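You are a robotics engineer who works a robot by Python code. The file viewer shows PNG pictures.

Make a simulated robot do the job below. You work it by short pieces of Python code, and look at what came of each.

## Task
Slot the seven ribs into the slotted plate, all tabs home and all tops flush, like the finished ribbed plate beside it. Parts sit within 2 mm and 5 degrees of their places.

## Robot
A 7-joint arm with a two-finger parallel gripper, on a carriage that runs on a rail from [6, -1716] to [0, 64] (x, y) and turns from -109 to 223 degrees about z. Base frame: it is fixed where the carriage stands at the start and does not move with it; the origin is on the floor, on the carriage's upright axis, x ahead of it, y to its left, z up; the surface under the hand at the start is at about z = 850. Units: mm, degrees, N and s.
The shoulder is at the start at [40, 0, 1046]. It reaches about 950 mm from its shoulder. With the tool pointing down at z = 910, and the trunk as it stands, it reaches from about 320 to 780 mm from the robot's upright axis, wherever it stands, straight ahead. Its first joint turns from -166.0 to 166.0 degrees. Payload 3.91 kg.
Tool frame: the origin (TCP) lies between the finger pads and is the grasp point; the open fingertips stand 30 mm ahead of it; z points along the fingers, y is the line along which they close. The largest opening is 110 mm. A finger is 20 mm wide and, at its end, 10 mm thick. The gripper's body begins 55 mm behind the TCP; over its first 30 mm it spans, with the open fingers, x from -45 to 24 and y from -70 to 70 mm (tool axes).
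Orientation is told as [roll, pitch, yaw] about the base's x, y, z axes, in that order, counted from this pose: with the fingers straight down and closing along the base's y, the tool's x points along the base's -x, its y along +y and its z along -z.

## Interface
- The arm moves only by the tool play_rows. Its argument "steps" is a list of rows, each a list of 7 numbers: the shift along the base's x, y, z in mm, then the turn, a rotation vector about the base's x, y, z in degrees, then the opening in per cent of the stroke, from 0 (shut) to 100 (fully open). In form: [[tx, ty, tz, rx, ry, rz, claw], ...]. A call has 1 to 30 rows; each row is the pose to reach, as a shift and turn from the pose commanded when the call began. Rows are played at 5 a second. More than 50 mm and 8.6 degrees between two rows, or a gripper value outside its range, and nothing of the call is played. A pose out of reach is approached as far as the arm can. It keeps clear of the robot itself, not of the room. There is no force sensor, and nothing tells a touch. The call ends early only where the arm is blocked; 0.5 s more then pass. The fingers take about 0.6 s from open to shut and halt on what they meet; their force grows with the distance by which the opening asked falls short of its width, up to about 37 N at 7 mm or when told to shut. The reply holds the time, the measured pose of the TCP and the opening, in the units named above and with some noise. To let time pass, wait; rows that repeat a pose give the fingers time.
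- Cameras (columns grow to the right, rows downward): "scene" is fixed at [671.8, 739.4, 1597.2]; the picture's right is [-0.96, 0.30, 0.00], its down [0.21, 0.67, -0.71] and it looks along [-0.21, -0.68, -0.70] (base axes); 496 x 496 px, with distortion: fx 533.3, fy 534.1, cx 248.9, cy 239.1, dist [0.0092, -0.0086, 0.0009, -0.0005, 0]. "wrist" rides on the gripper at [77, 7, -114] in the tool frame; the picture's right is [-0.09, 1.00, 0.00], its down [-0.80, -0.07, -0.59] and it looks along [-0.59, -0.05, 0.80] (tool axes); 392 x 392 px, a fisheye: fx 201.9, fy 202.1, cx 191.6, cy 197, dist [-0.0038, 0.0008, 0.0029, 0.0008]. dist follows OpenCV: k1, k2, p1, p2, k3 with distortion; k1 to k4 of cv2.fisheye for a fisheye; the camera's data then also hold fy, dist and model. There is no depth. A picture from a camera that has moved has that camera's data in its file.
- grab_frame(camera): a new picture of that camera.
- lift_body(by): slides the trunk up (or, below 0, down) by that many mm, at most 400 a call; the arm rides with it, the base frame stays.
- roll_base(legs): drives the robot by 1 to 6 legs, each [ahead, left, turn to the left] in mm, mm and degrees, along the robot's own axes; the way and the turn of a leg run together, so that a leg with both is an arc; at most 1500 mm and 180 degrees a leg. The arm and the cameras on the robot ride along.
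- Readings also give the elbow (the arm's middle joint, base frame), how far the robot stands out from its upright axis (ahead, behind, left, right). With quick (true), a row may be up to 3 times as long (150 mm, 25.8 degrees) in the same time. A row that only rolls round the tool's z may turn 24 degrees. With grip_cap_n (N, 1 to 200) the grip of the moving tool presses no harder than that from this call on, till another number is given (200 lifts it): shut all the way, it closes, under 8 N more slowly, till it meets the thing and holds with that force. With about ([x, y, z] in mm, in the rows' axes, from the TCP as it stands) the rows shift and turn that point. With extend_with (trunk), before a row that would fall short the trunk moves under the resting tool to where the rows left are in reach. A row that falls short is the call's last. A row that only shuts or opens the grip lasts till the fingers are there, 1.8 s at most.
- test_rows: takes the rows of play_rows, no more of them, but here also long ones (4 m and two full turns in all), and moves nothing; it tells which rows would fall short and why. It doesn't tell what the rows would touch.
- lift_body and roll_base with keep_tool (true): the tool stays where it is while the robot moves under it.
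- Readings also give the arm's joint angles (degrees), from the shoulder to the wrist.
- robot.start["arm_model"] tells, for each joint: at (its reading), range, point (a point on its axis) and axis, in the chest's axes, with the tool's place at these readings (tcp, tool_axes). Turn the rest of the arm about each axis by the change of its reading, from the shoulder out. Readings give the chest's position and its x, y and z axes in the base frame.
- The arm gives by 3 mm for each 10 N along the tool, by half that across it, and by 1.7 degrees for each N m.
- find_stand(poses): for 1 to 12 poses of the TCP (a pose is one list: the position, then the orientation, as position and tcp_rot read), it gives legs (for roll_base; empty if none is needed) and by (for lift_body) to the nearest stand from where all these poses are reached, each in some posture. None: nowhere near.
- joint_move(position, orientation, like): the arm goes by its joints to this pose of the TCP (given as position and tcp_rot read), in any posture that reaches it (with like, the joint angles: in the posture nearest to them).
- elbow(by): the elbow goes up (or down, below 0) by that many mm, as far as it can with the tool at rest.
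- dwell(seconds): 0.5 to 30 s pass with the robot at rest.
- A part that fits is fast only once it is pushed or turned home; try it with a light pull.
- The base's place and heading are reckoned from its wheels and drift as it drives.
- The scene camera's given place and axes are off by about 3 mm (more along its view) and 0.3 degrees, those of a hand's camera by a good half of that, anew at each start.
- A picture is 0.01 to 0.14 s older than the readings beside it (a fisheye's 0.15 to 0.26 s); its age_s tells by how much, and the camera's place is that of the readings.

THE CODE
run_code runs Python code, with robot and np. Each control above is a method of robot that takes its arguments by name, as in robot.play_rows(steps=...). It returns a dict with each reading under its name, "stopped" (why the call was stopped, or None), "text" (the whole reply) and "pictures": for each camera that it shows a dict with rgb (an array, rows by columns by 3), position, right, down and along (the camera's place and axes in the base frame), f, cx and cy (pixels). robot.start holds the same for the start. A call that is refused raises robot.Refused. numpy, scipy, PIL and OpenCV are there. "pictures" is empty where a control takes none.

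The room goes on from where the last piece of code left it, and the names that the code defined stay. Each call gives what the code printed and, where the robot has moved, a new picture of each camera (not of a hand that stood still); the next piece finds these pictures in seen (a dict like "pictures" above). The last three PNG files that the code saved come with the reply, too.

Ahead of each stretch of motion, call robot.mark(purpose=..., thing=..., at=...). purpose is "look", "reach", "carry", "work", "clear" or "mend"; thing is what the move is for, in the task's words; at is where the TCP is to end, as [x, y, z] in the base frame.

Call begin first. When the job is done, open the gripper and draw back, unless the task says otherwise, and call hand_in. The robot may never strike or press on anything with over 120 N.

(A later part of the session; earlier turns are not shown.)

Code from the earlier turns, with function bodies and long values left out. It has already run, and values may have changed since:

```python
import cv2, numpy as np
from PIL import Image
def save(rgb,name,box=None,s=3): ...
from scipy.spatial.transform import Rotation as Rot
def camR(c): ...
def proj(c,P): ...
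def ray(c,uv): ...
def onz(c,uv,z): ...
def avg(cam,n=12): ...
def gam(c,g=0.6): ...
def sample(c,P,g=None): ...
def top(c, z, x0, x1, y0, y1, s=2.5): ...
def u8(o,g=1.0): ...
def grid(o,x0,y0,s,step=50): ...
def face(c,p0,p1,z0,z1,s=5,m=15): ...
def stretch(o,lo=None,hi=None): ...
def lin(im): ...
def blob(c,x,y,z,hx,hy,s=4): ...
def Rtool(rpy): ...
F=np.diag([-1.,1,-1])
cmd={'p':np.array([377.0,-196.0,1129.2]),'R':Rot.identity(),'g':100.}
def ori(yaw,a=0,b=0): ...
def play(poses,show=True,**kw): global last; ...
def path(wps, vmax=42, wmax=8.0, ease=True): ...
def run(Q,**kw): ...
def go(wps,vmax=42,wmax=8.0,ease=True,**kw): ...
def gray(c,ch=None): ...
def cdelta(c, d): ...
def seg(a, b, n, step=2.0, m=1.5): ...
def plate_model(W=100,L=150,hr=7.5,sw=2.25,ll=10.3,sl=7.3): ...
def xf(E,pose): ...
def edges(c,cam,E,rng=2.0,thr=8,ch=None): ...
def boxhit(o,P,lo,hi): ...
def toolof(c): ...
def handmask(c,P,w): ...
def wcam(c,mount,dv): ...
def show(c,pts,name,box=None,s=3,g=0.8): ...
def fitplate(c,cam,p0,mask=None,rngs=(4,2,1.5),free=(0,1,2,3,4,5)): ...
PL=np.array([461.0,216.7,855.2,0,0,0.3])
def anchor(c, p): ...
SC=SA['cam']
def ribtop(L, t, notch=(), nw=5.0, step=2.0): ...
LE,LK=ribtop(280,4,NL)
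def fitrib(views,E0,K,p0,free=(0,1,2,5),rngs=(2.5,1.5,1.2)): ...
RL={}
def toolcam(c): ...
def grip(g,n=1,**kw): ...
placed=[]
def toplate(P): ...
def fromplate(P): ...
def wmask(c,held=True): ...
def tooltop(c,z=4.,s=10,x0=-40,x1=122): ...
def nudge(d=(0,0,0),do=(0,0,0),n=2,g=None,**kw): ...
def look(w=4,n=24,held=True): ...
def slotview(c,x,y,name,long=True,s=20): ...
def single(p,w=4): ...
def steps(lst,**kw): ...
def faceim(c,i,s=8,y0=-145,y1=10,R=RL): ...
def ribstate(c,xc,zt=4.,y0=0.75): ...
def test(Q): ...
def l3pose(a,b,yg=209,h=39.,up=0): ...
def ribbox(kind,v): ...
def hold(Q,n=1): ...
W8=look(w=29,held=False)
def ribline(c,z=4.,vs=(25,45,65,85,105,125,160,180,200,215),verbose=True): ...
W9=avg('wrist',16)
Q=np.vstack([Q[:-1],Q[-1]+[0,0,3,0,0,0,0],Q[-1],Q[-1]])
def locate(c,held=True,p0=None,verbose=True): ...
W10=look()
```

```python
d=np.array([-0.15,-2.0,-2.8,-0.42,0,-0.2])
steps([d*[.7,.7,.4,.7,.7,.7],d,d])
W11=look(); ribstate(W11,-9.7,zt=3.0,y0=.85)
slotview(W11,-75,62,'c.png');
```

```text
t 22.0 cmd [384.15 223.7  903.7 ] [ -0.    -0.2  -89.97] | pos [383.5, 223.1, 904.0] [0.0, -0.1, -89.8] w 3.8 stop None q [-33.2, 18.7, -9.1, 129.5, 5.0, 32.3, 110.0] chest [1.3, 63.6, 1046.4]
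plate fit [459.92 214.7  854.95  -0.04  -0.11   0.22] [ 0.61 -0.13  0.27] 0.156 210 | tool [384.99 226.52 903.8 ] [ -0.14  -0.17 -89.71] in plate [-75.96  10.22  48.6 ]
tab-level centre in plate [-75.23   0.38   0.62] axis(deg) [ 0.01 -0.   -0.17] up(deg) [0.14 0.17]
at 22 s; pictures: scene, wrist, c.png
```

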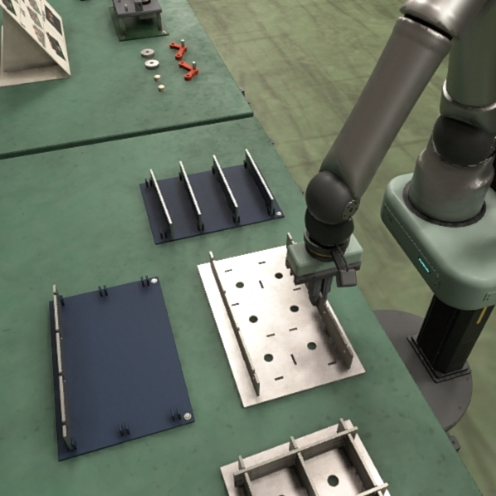

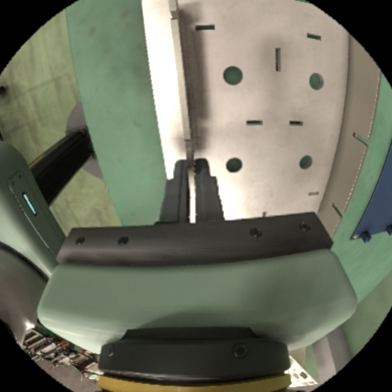

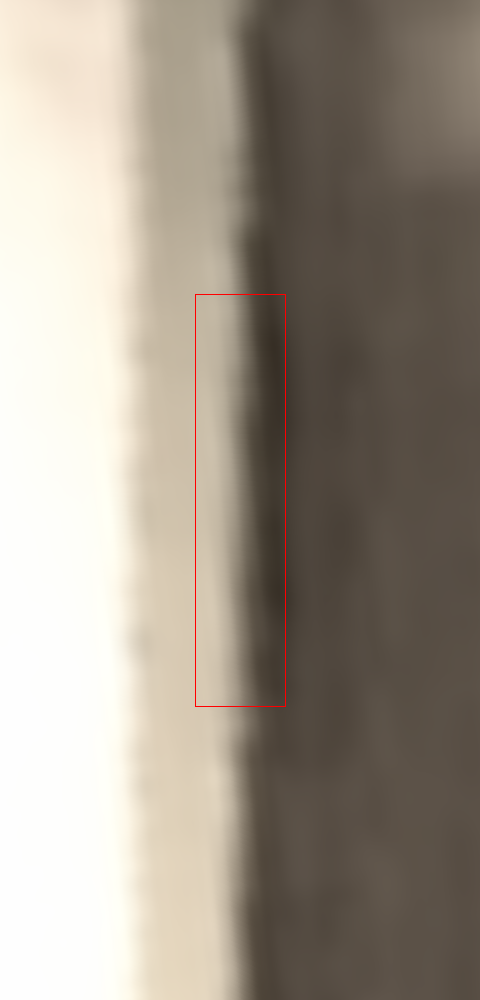

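```python
d=np.array([0.25,-0.3,0,0]); z=np.array([0,0,1,0])
steps([d,d-1.2*z,d-2.6*z,d-4*z,d-4*z])
W12=look(); ctr,e=ribstate(W12,-9.7,zt=3.0,y0=.85)
if ctr[2]<-1.5:
    robot.mark(purpose="work",thing="second long rib",at=[384.4,223.4,898])
    steps([(0,0,-2),(0,0,-5),(0,0,-5)])
    W13=look(); ribstate(W13,-9.7,zt=3.0,y0=.85)
    Image.fromarray(np.vstack([u8(tooltop(c,s=9),1.2) for c in (W11,W12,W13)])).save('a.png')
```

```text
t 23.2 cmd [384.4 223.4 899.7] [ -0.    -0.2  -89.97] | pos [383.9, 224.2, 900.4] [-0.1, -0.2, -89.8] w 3.8 stop None q [-33.0, 19.3, -9.0, 129.5, 5.3, 31.7, 109.8] chest [1.3, 63.6, 1046.4]
plate fit [460.3  214.05 855.74  -0.12   0.     0.28] [ 0.51 -0.18  0.27] 0.15 203 | tool [385.37 225.81 898.79] [ -0.15  -0.18 -89.68] in plate [-75.58   9.51  43.59]
tab-level centre in plate [-74.85  -0.34  -4.39] axis(deg) [-0.02 -0.   -0.18] up(deg) [0.15 0.18]
t 23.9 cmd [384.4 223.4 894.7] [ -0.    -0.2  -89.97] | pos [384.7, 223.5, 899.0] [0.0, -0.2, -89.7] w 3.8 stop None q [-33.0, 19.5, -9.0, 129.5, 5.3, 31.5, 109.8] chest [1.0, 63.5, 1046.7]
plate fit [461.18 214.59 856.79  -0.14  -0.06   0.34] [ 0.53 -0.19  0.26] 0.153 202 | tool [385.26 225.77 898.38] [ -0.06  -0.13 -89.69] in plate [-75.69   9.47  43.18]
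tab-level centre in plate [-74.89  -0.34  -4.79] axis(deg) [-0.01 -0.   -0.13] up(deg) [0.06 0.13]
at 24 s; pictures: scene, wrist, a.png
```

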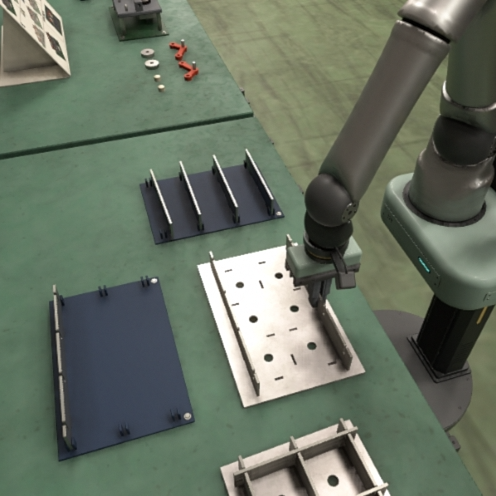

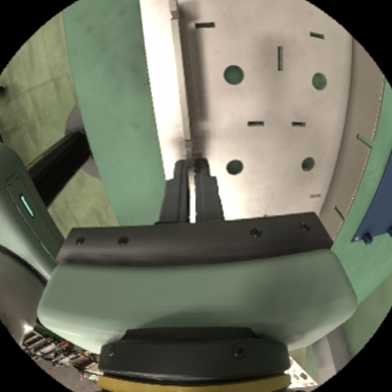

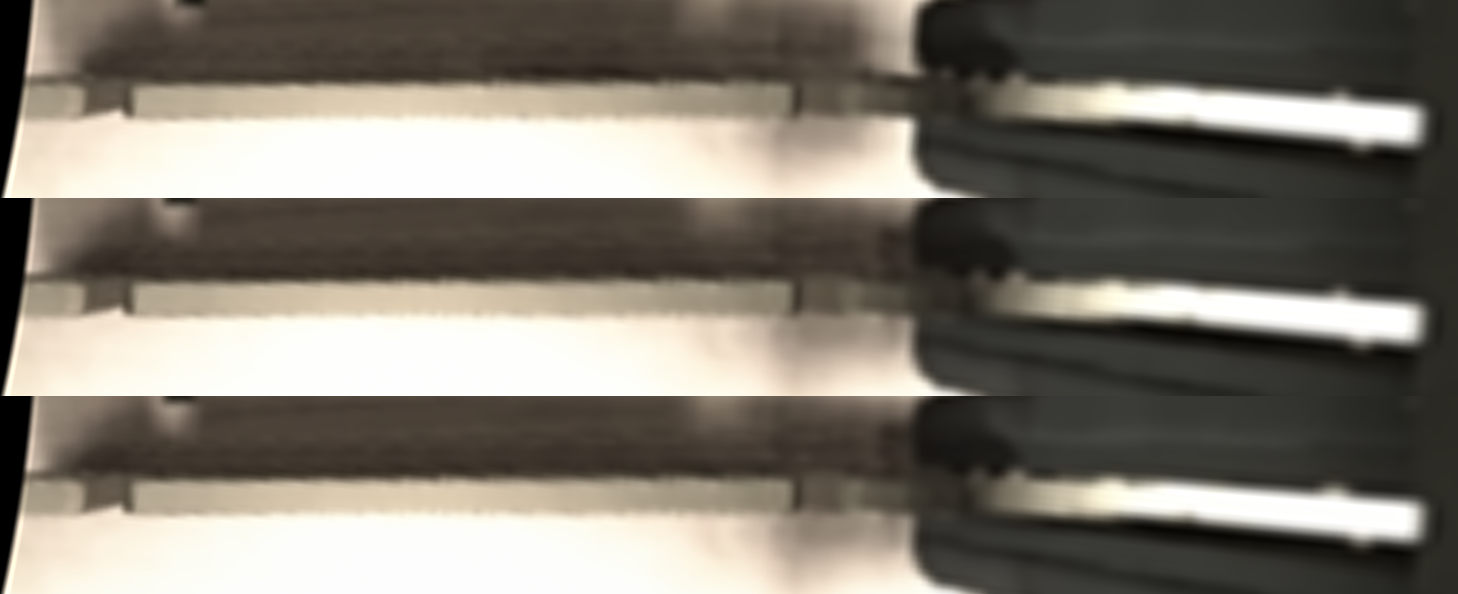

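```python
placed.append(ribbox('L',-75))
robot.mark(purpose="clear",thing="second long rib",at=[384.4,223.4,940])
steps([(0,0,4.2),(0,0,4.2,0,0,0,26)])
OFF=np.array([1.9,1.55,-1.2])
def l3(up): return np.array([810.8,218.1,864])+Rot.from_euler('y',-10,degrees=True).apply([0,0,39+up])-OFF
o3_=(-89.85,10,10); print(l3(0),l3(30))
Q=path([((384.4,223.4,930),(-89.97,0,-.2),26),((412,223,952),(-89.9,0.5,.5),26),((760,217,955),(-89.85,9.5,9.5),26),(l3(32),o3_,26),(l3(0),o3_,26)])
print(len(Q),test(Q)); 
robot.mark(purpose="reach",thing="third long rib",at=[float(v) for v in l3(0)])
run(hold(Q))
W14=avg('wrist',24); W14['w']=29; S14=avg('scene',8)
def planeview(c,p0,e,n,s=9,u0=-40,u1=135,v0=-14,v1=14):
    U,V=np.meshgrid(np.arange(u1,u0,-1/s),np.arange(v1,v0,-1/s))
    return sample(toolcam(c),np.array(p0)+U[...,None]*np.array(e)+V[...,None]*np.array(n))
b=np.radians(10); eb=np.array([np.cos(b),0,np.sin(b)])
Image.fromarray(u8(planeview(W14,(0,0,4),eb,(0,1,0),s=8),.8)).save('a.png')
save(gam(S14,.7),'b.png',(10,250,140,470),6)
```

```text
t 24.6 cmd [384.4 223.4 898.9] [ -0.    -0.2  -89.97] | pos [384.8, 223.5, 898.9] [0.0, -0.2, -90.1] w 29.0 stop None q [-33.1, 19.4, -9.1, 129.5, 5.3, 31.6, 110.1] chest [1.3, 63.6, 1046.4]
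[802.13 216.55 903.61] [796.92 216.55 933.15]
14 every row is in reach
t 28.1 cmd [802.13 216.55 903.61] [ 10.18   9.82 -88.1 ] | pos [801.1, 216.6, 904.0] [10.2, 9.7, -88.3] w 29.0 stop None q [-10.4, 73.1, -5.4, 26.0, 14.1, 69.9, 95.0] chest [1.2, 63.6, 1046.8]
at 28 s; pictures: scene, wrist, a.png, b.png
```

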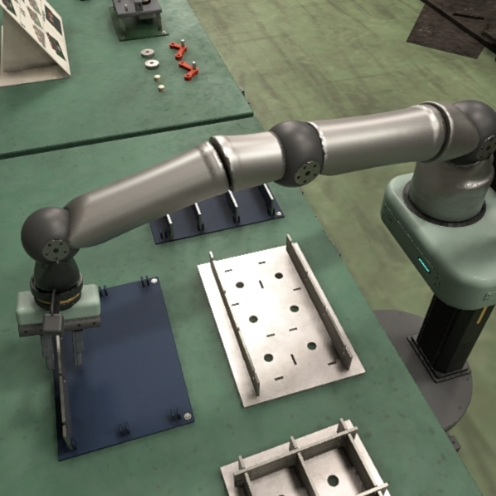

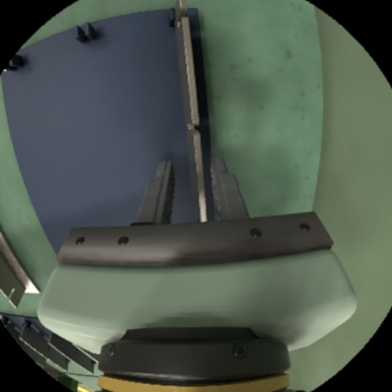

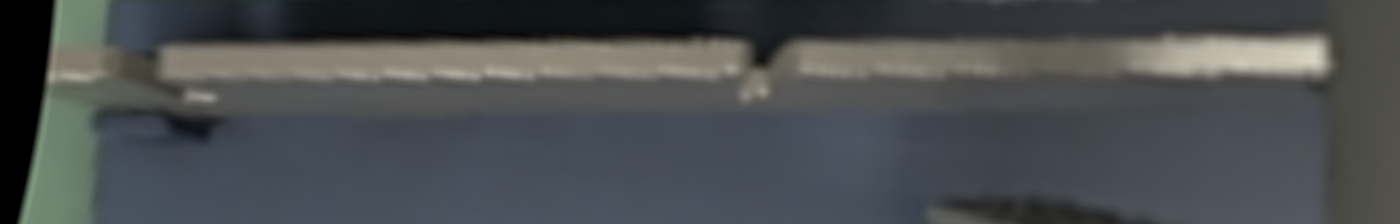

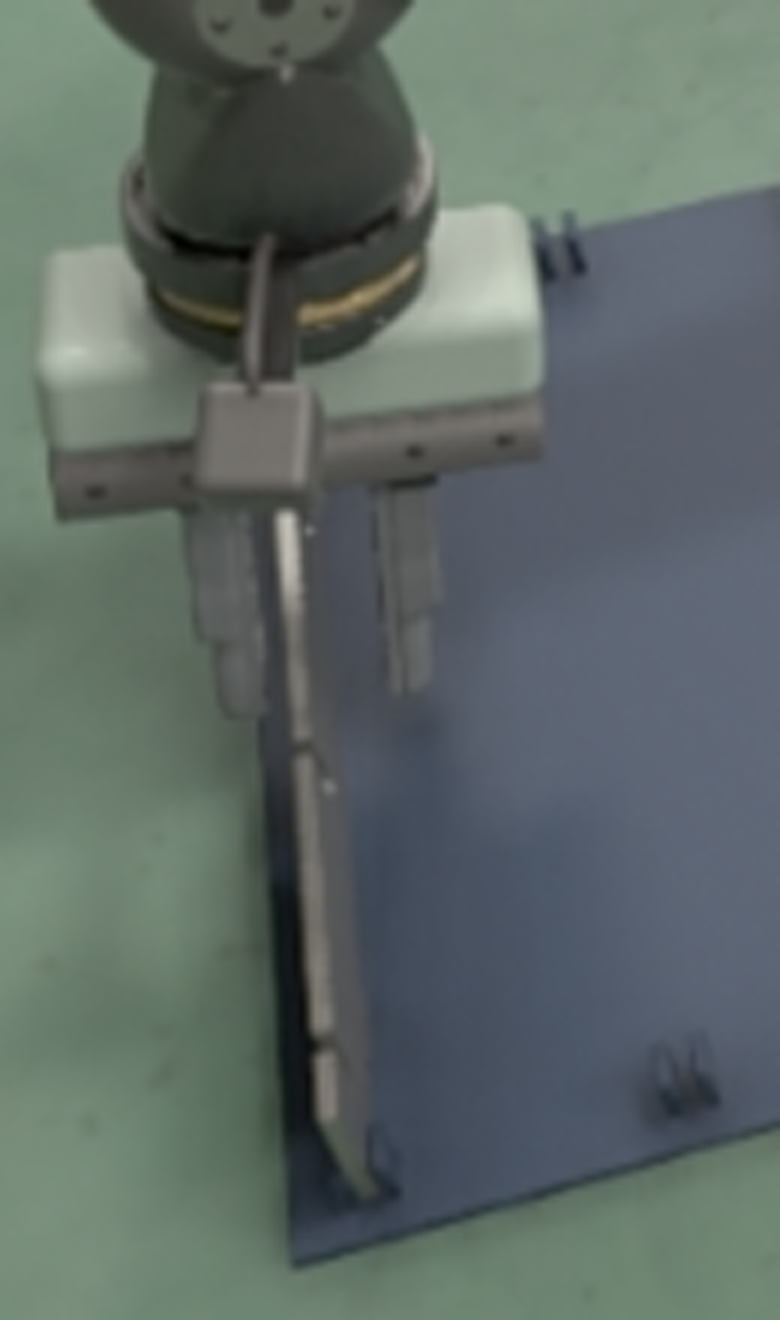

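```python
steps([(0,0,0,0.35,0,0,-26)])
W15=avg('wrist',24); W15['w']=4; S15=avg('scene',8)
Image.fromarray(np.vstack([u8(planeview(c,(0,0,4),eb,(0,1,0),s=8),.8) for c in (W14,W15)])).save('a.png')
save(gam(S15,.7),'b.png',(10,250,140,470),6)
```

```text
t 28.7 cmd [802.13 216.55 903.61] [ 10.24   9.76 -87.75] | pos [804.7, 217.0, 904.5] [9.9, 9.8, -88.0] w 5.0 stop None q [-10.2, 74.5, -5.3, 22.7, 14.1, 72.0, 95.0] chest [0.2, 63.3, 1046.1]
at 29 s; pictures: scene, wrist, a.png, b.png
```

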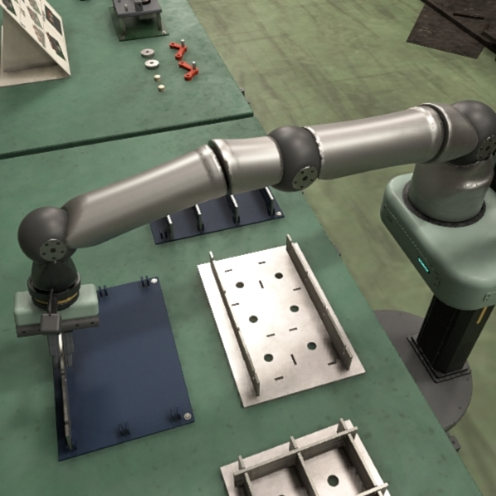

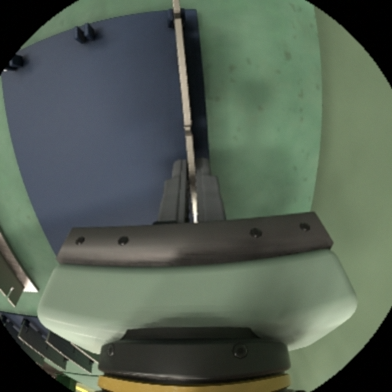

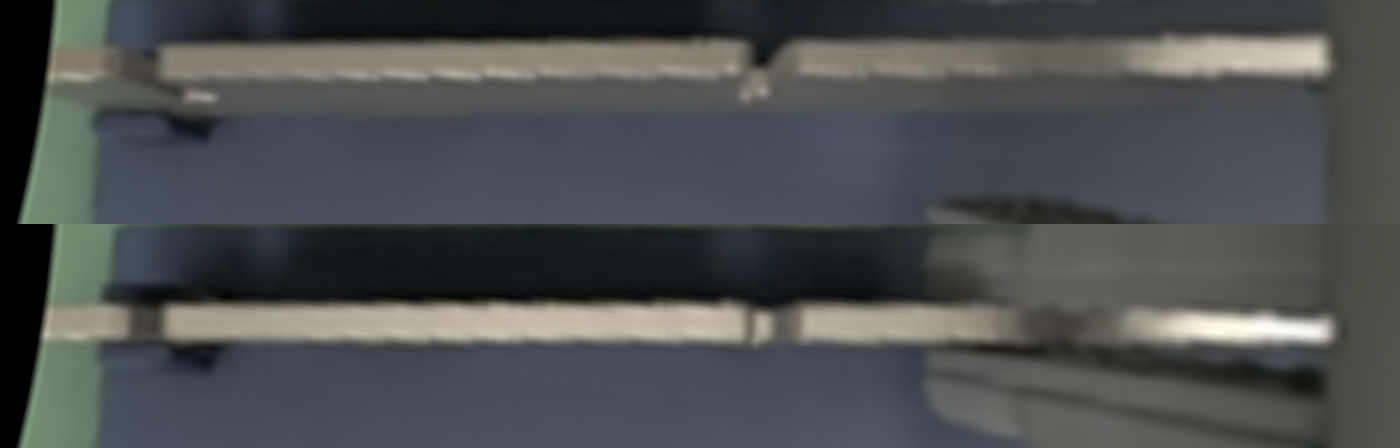

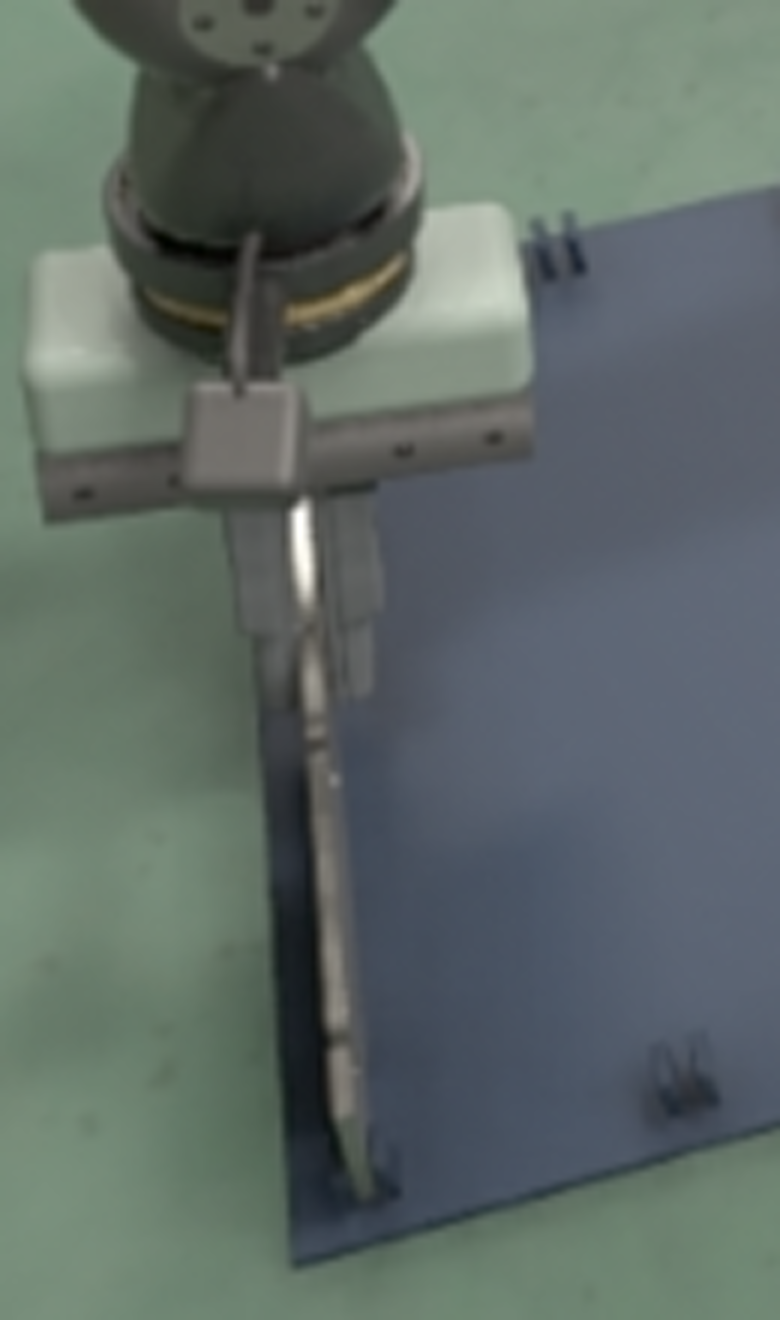

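```python
robot.mark(purpose="carry",thing="third long rib",at=[459,215,899])
L=[(3,0,0,0,.3),(5.2,0,1,0,.6),(5,0,4,0,.6),(3.5,0,8,0,.6),(1.5,0,13,0,.6),(-1,0,20,0,.6),(-4,0,28,0,.6)]
a=np.r_[cmd['p'],cmd['o'],cmd['g']]; t=test([a+np.r_[d,0,0] for d in L]); print(t)
if 'every' in t:
    steps(L)
    W16=avg('wrist',24); W16['w']=4; S16=avg('scene',8)
    Image.fromarray(np.vstack([u8(planeview(c,(0,0,4),eb,(0,1,0),s=8),.8) for c in (W14,W15,W16)])).save('a.png')
    save(gam(S16,.7),'b.png',(10,250,140,470),6)
```

```text
every row is in reach
t 30.5 cmd [798.13 216.55 931.61] [ 10.84   9.73 -87.64] | pos [802.6, 216.2, 913.0] [9.9, 9.7, -88.2] w 4.4 stop None q [-10.3, 71.5, -5.2, 27.1, 14.1, 70.5, 94.7] chest [3.7, 64.9, 1045.2]
at 31 s; pictures: scene, wrist, a.png, b.png
```

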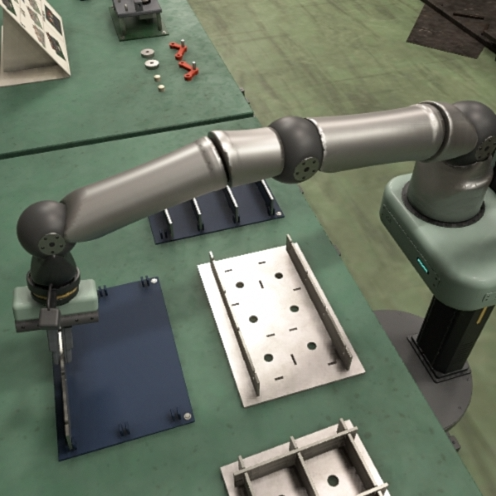

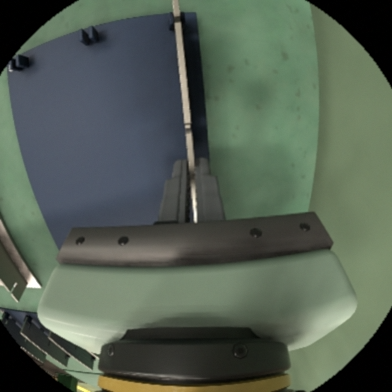

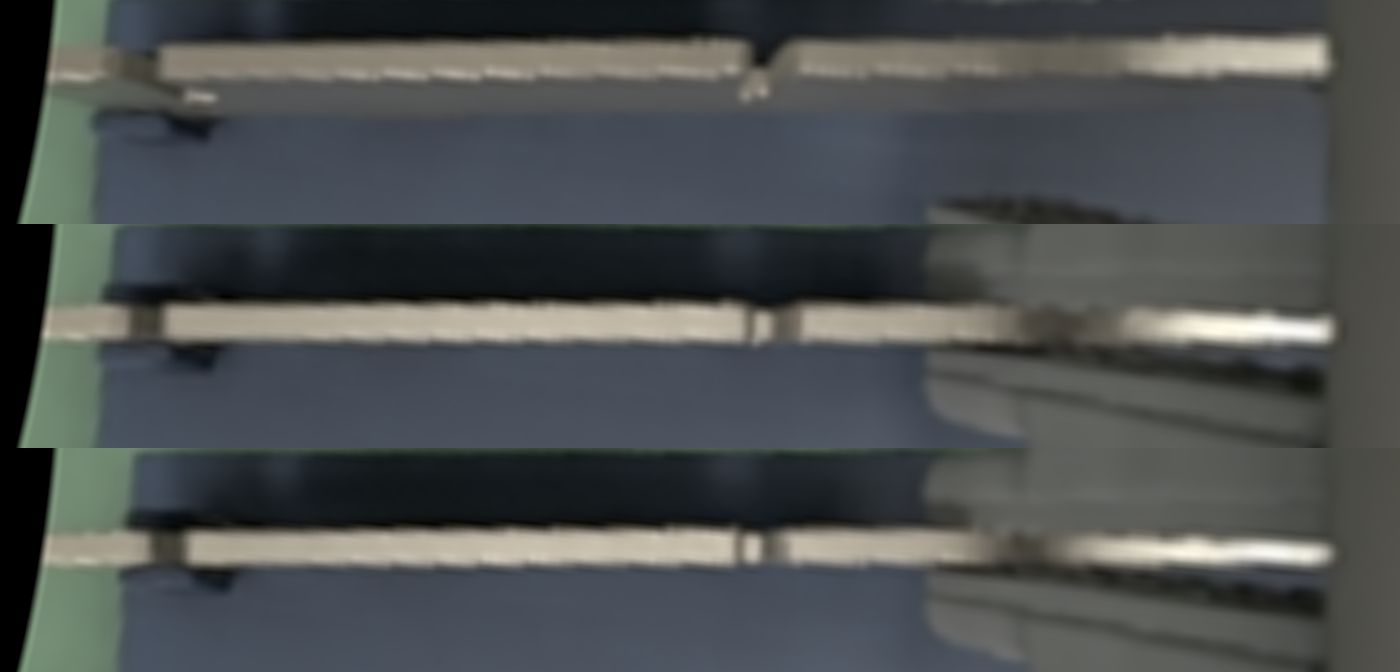

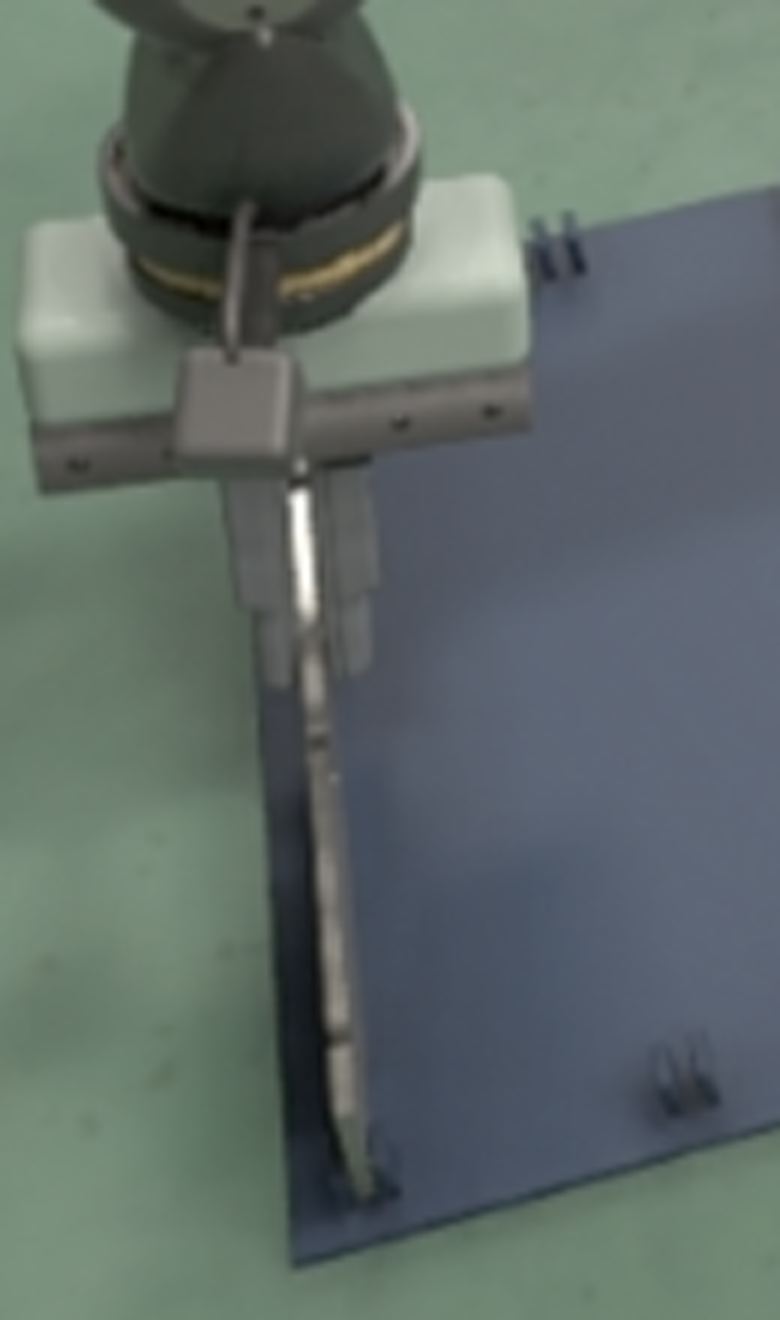

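```python
robot.mark(purpose="mend",thing="third long rib",at=[805.7,216.5,912.5])
def goto(lst,**kw): return run([np.r_[x] for x in lst],**kw)
yw=-89.5
goto([(800.5,216.55,921,yw,10.5,10,0),(802.6,216.55,912.5,yw,10.5,10,0)])
T=[(804.2,216.55,912.3,yw,11.3,10,0),(805.7,216.55,912.0,yw,12,10,0),(805.7,216.55,912.0,yw,12,10,0)]
print(test(T))
goto(T,grip_cap_n=18)
W17=avg('wrist',24); W17['w']=4; S17=avg('scene',12)
Image.fromarray(np.vstack([u8(planeview(c,(0,0,4),eb,(0,1,0),s=8),.8) for c in (W14,W16,W17)])).save('a.png')
save(np.hstack([gam(c,.7)[340:465,40:90] for c in (S14,S15,S16,S17)]),'b.png',s=8)
for nm,c in (('S14',S14),('S15',S15),('S16',S16),('S17',S17)):
    c['cam']=dict(SC,img=c['img'],rgb=c['rgb']); sel=LE[:,1]>25
    p,bb,sd,M=fitrib([c],LE[sel],LK[sel],RL[3]-[0 if nm=='S14' else 2.5,0,0,0,0,0],free=(0,1,5)); print(nm,p,bb,sd)
```

```text
t 31.2 cmd [802.6  216.55 912.5 ] [ 10.74   9.74 -87.66] | pos [802.7, 216.2, 913.2] [10.3, 9.6, -88.1] w 4.5 stop None q [-10.3, 72.7, -5.3, 25.1, 14.1, 71.1, 94.9] chest [0.6, 63.4, 1047.3]
every row is in reach
t 32.0 cmd [805.7  216.55 912.  ] [ 12.26   9.67 -87.4 ] | pos [802.6, 216.2, 913.2] [11.4, 9.7, -87.7] w 5.5 stop None q [-10.4, 71.3, -5.3, 28.1, 14.1, 68.5, 94.2] chest [-1.0, 63.4, 1046.0]
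S14 [810.71 219.81 899.33   0.     0.     0.2 ] [ 0.14 -0.08] 0.24912143796486846
S15 [807.35 219.76 899.33   0.     0.     0.2 ] [0.1  0.02] 0.2716184816640494
S16 [807.42 219.29 899.33   0.     0.     0.3 ] [ 0.07 -0.12] 0.2606903648950876
S17 [807.91 219.24 899.33   0.     0.     0.21] [0.1  0.01] 0.2250815454184894
at 32 s; pictures: scene, wrist, a.png, b.png
```

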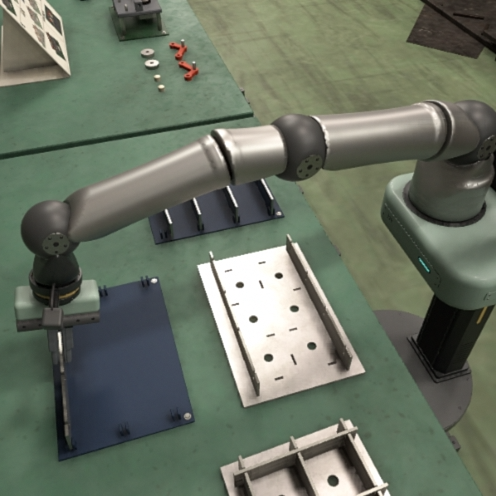

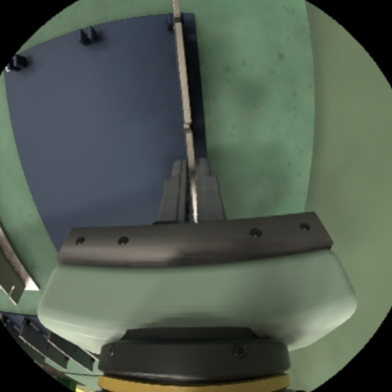

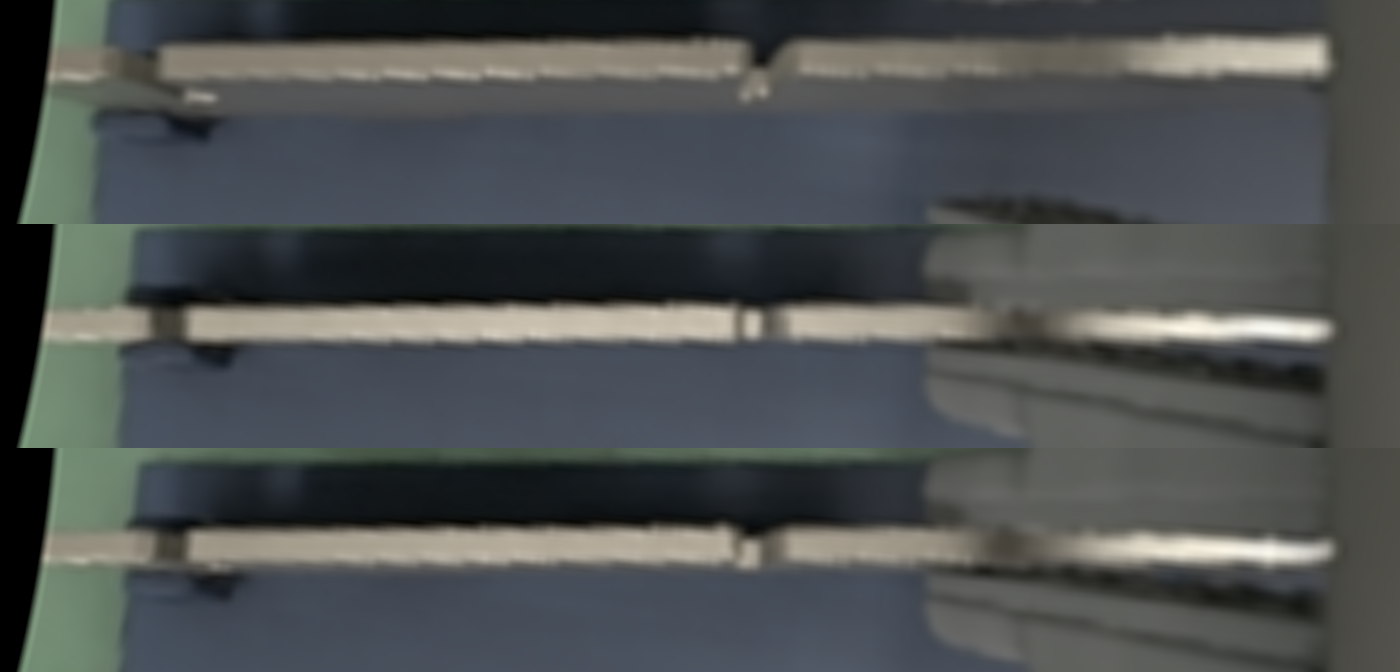

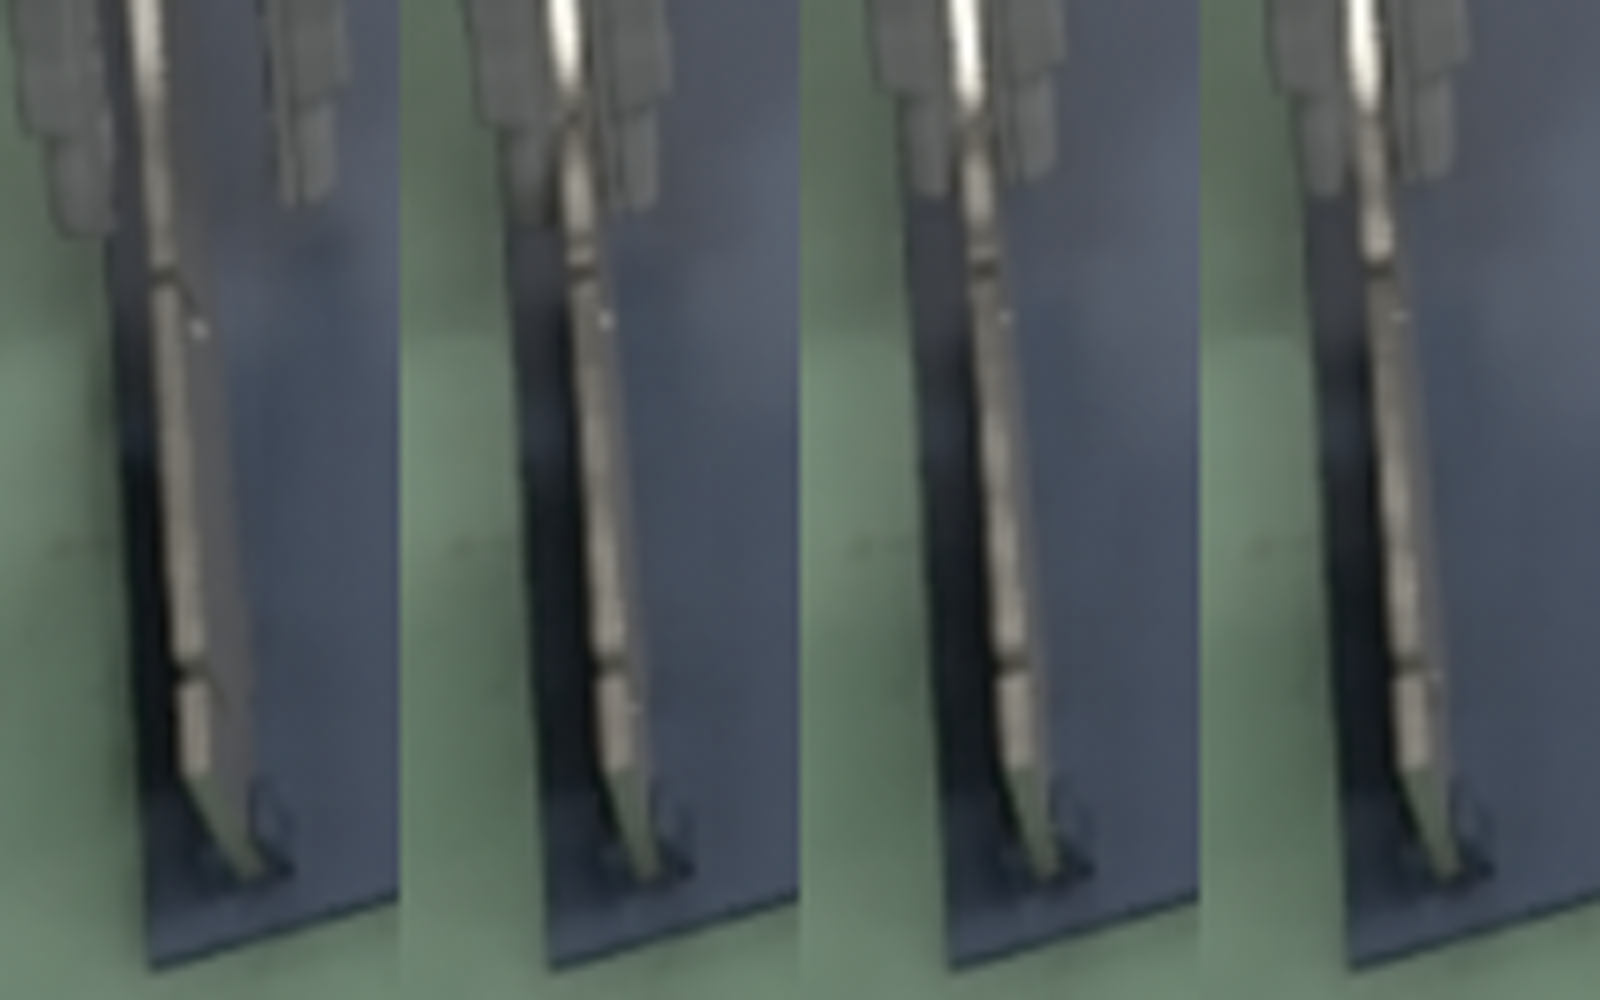

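```python
T=[(807,216.55,z,yw,12,10,0) for z in (912.5,915,918,921,924,927,927)]
t=test(T); print(t)
if 'every' in t:
    goto(T)
    W18=avg('wrist',24); W18['w']=4; S18=avg('scene',12)
    Image.fromarray(np.vstack([u8(planeview(c,(0,0,12.5),eb,(0,1,0),s=8),.8) for c in (W16,W17,W18)])).save('a.png')
    save(np.hstack([gam(c,.7)[340:465,40:90] for c in (S14,S16,S17,S18)]),'b.png',s=8)
```

```text
every row is in reach
t 33.5 cmd [807.   216.55 927.  ] [ 12.26   9.67 -87.4 ] | pos [804.4, 217.4, 924.5] [11.5, 9.7, -87.1] w 5.5 stop None q [-10.4, 71.6, -5.3, 25.9, 14.0, 70.5, 94.1] chest [-0.3, 63.9, 1046.6]
at 33 s; pictures: scene, wrist, a.png, b.png
```

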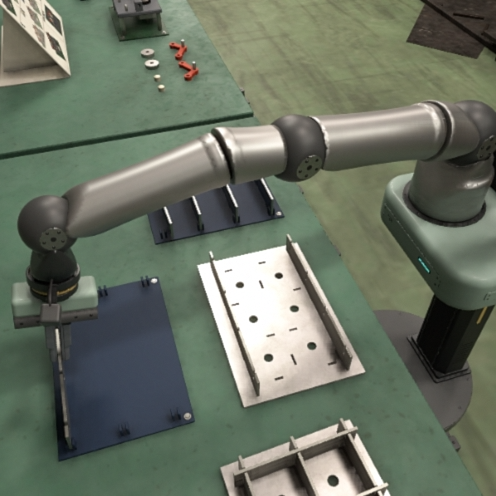

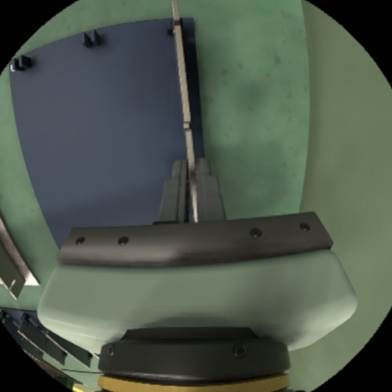

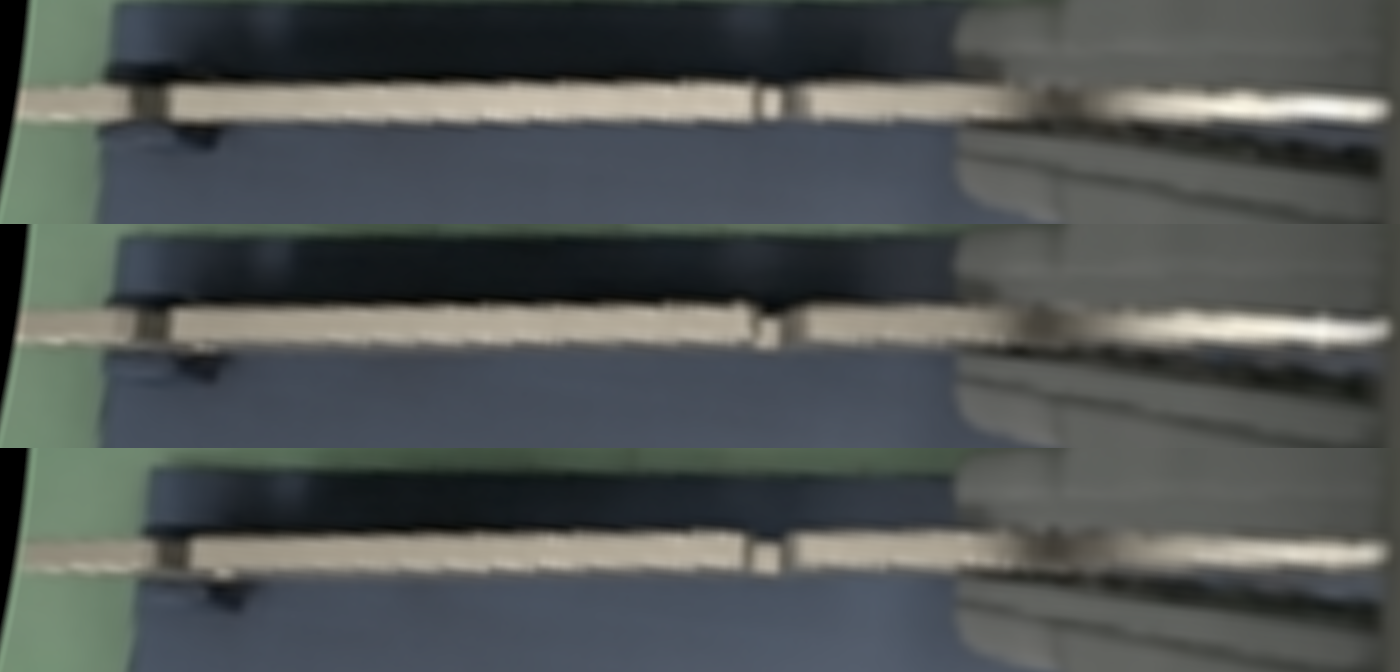

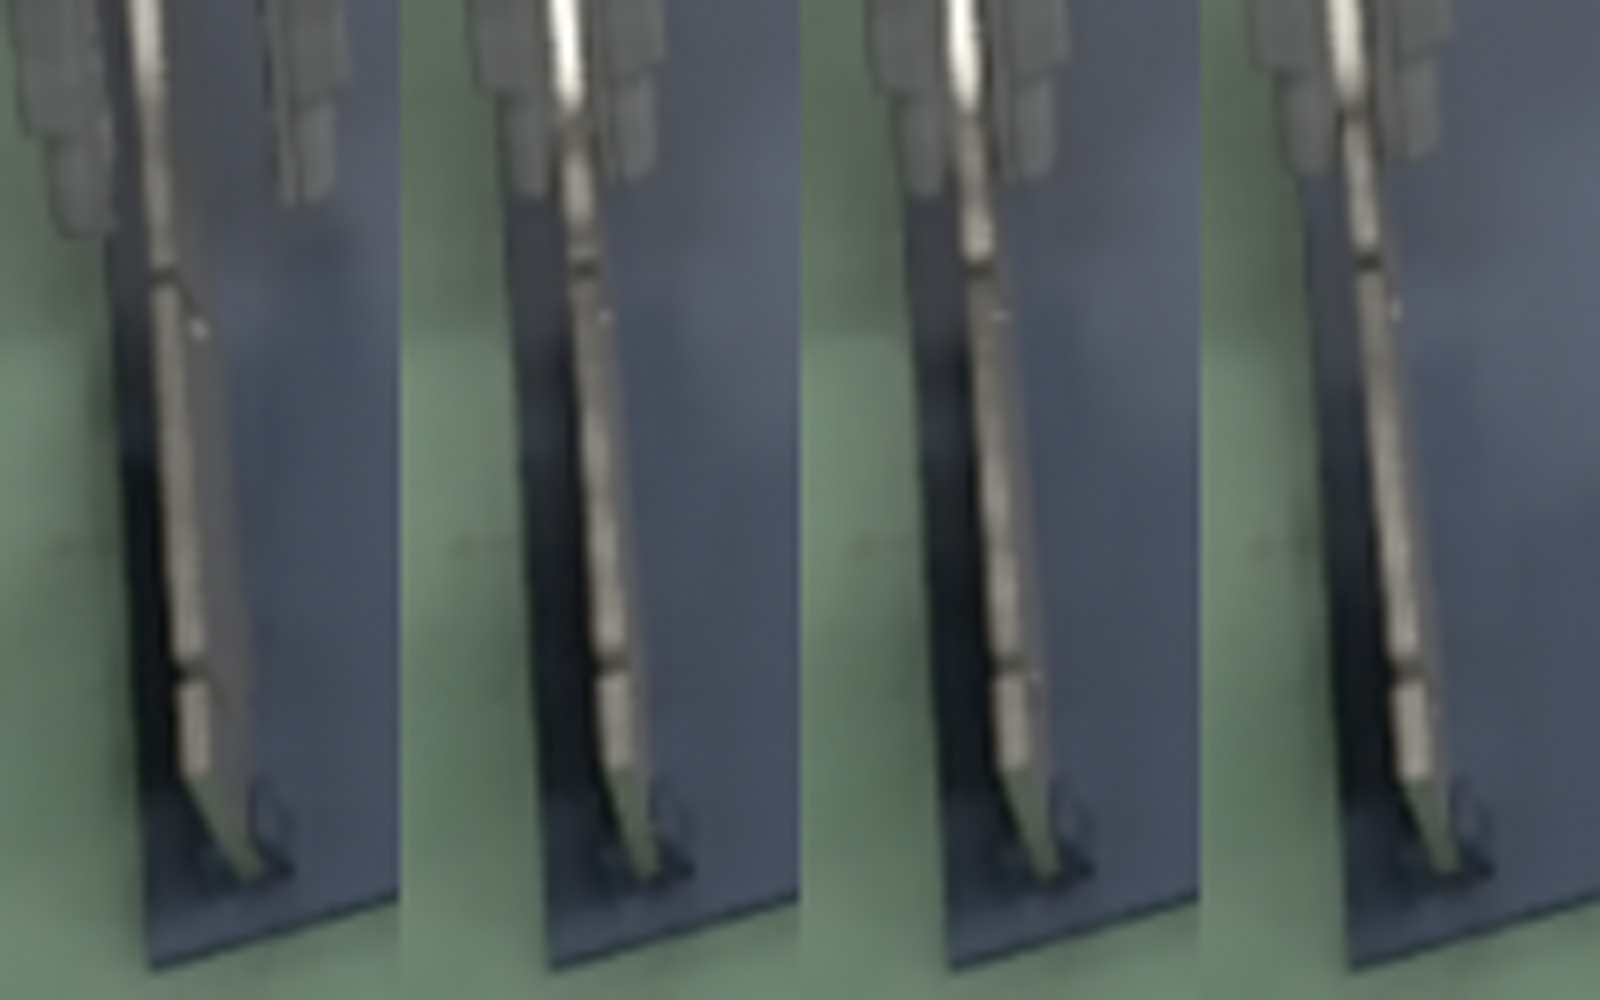

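```python
save(np.hstack([gam(c,.7)[255:465,10:120] for c in (S17,S18)]),'a.png',s=6)
save(np.hstack([gam(c,.7)[0:230,130:250] for c in (W17,W18)]),'b.png',s=6)
for nm,c in (('S17',S17),('S18',S18)):
    c['cam']=dict(SC,img=c['img'],rgb=c['rgb'])
    print(nm)
    for y in (-140,-120,-40,40,120,140):
        print(y,[proj(SC,[808,219.5+y,z]).round(1) for z in (899,909,919)])
```

```text
S17
-140 [array([ 55.7, 284.1]), array([ 54.2, 280.3]), array([ 52.7, 276.3])]
-120 [array([ 56.3, 292.8]), array([ 54.8, 289. ]), array([ 53.3, 285.1])]
-40 [array([ 58.9, 330.5]), array([ 57.3, 326.8]), array([ 55.7, 322.9])]
40 [array([ 61.8, 373.4]), array([ 60.1, 369.8]), array([ 58.5, 366.1])]
120 [array([ 65.1, 422.7]), array([ 63.4, 419.3]), array([ 61.6, 415.8])]
140 [array([ 66.1, 436.2]), array([ 64.3, 432.9]), array([ 62.5, 429.4])]
S18
-140 [array([ 55.7, 284.1]), array([ 54.2, 280.3]), array([ 52.7, 276.3])]
-120 [array([ 56.3, 292.8]), array([ 54.8, 289. ]), array([ 53.3, 285.1])]
-40 [array([ 58.9, 330.5]), array([ 57.3, 326.8]), array([ 55.7, 322.9])]
40 [array([ 61.8, 373.4]), array([ 60.1, 369.8]), array([ 58.5, 366.1])]
120 [array([ 65.1, 422.7]), array([ 63.4, 419.3]), array([ 61.6, 415.8])]
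140 [array([ 66.1, 436.2]), array([ 64.3, 432.9]), array([ 62.5, 429.4])]
at 33 s; pictures: a.png, b.png
```

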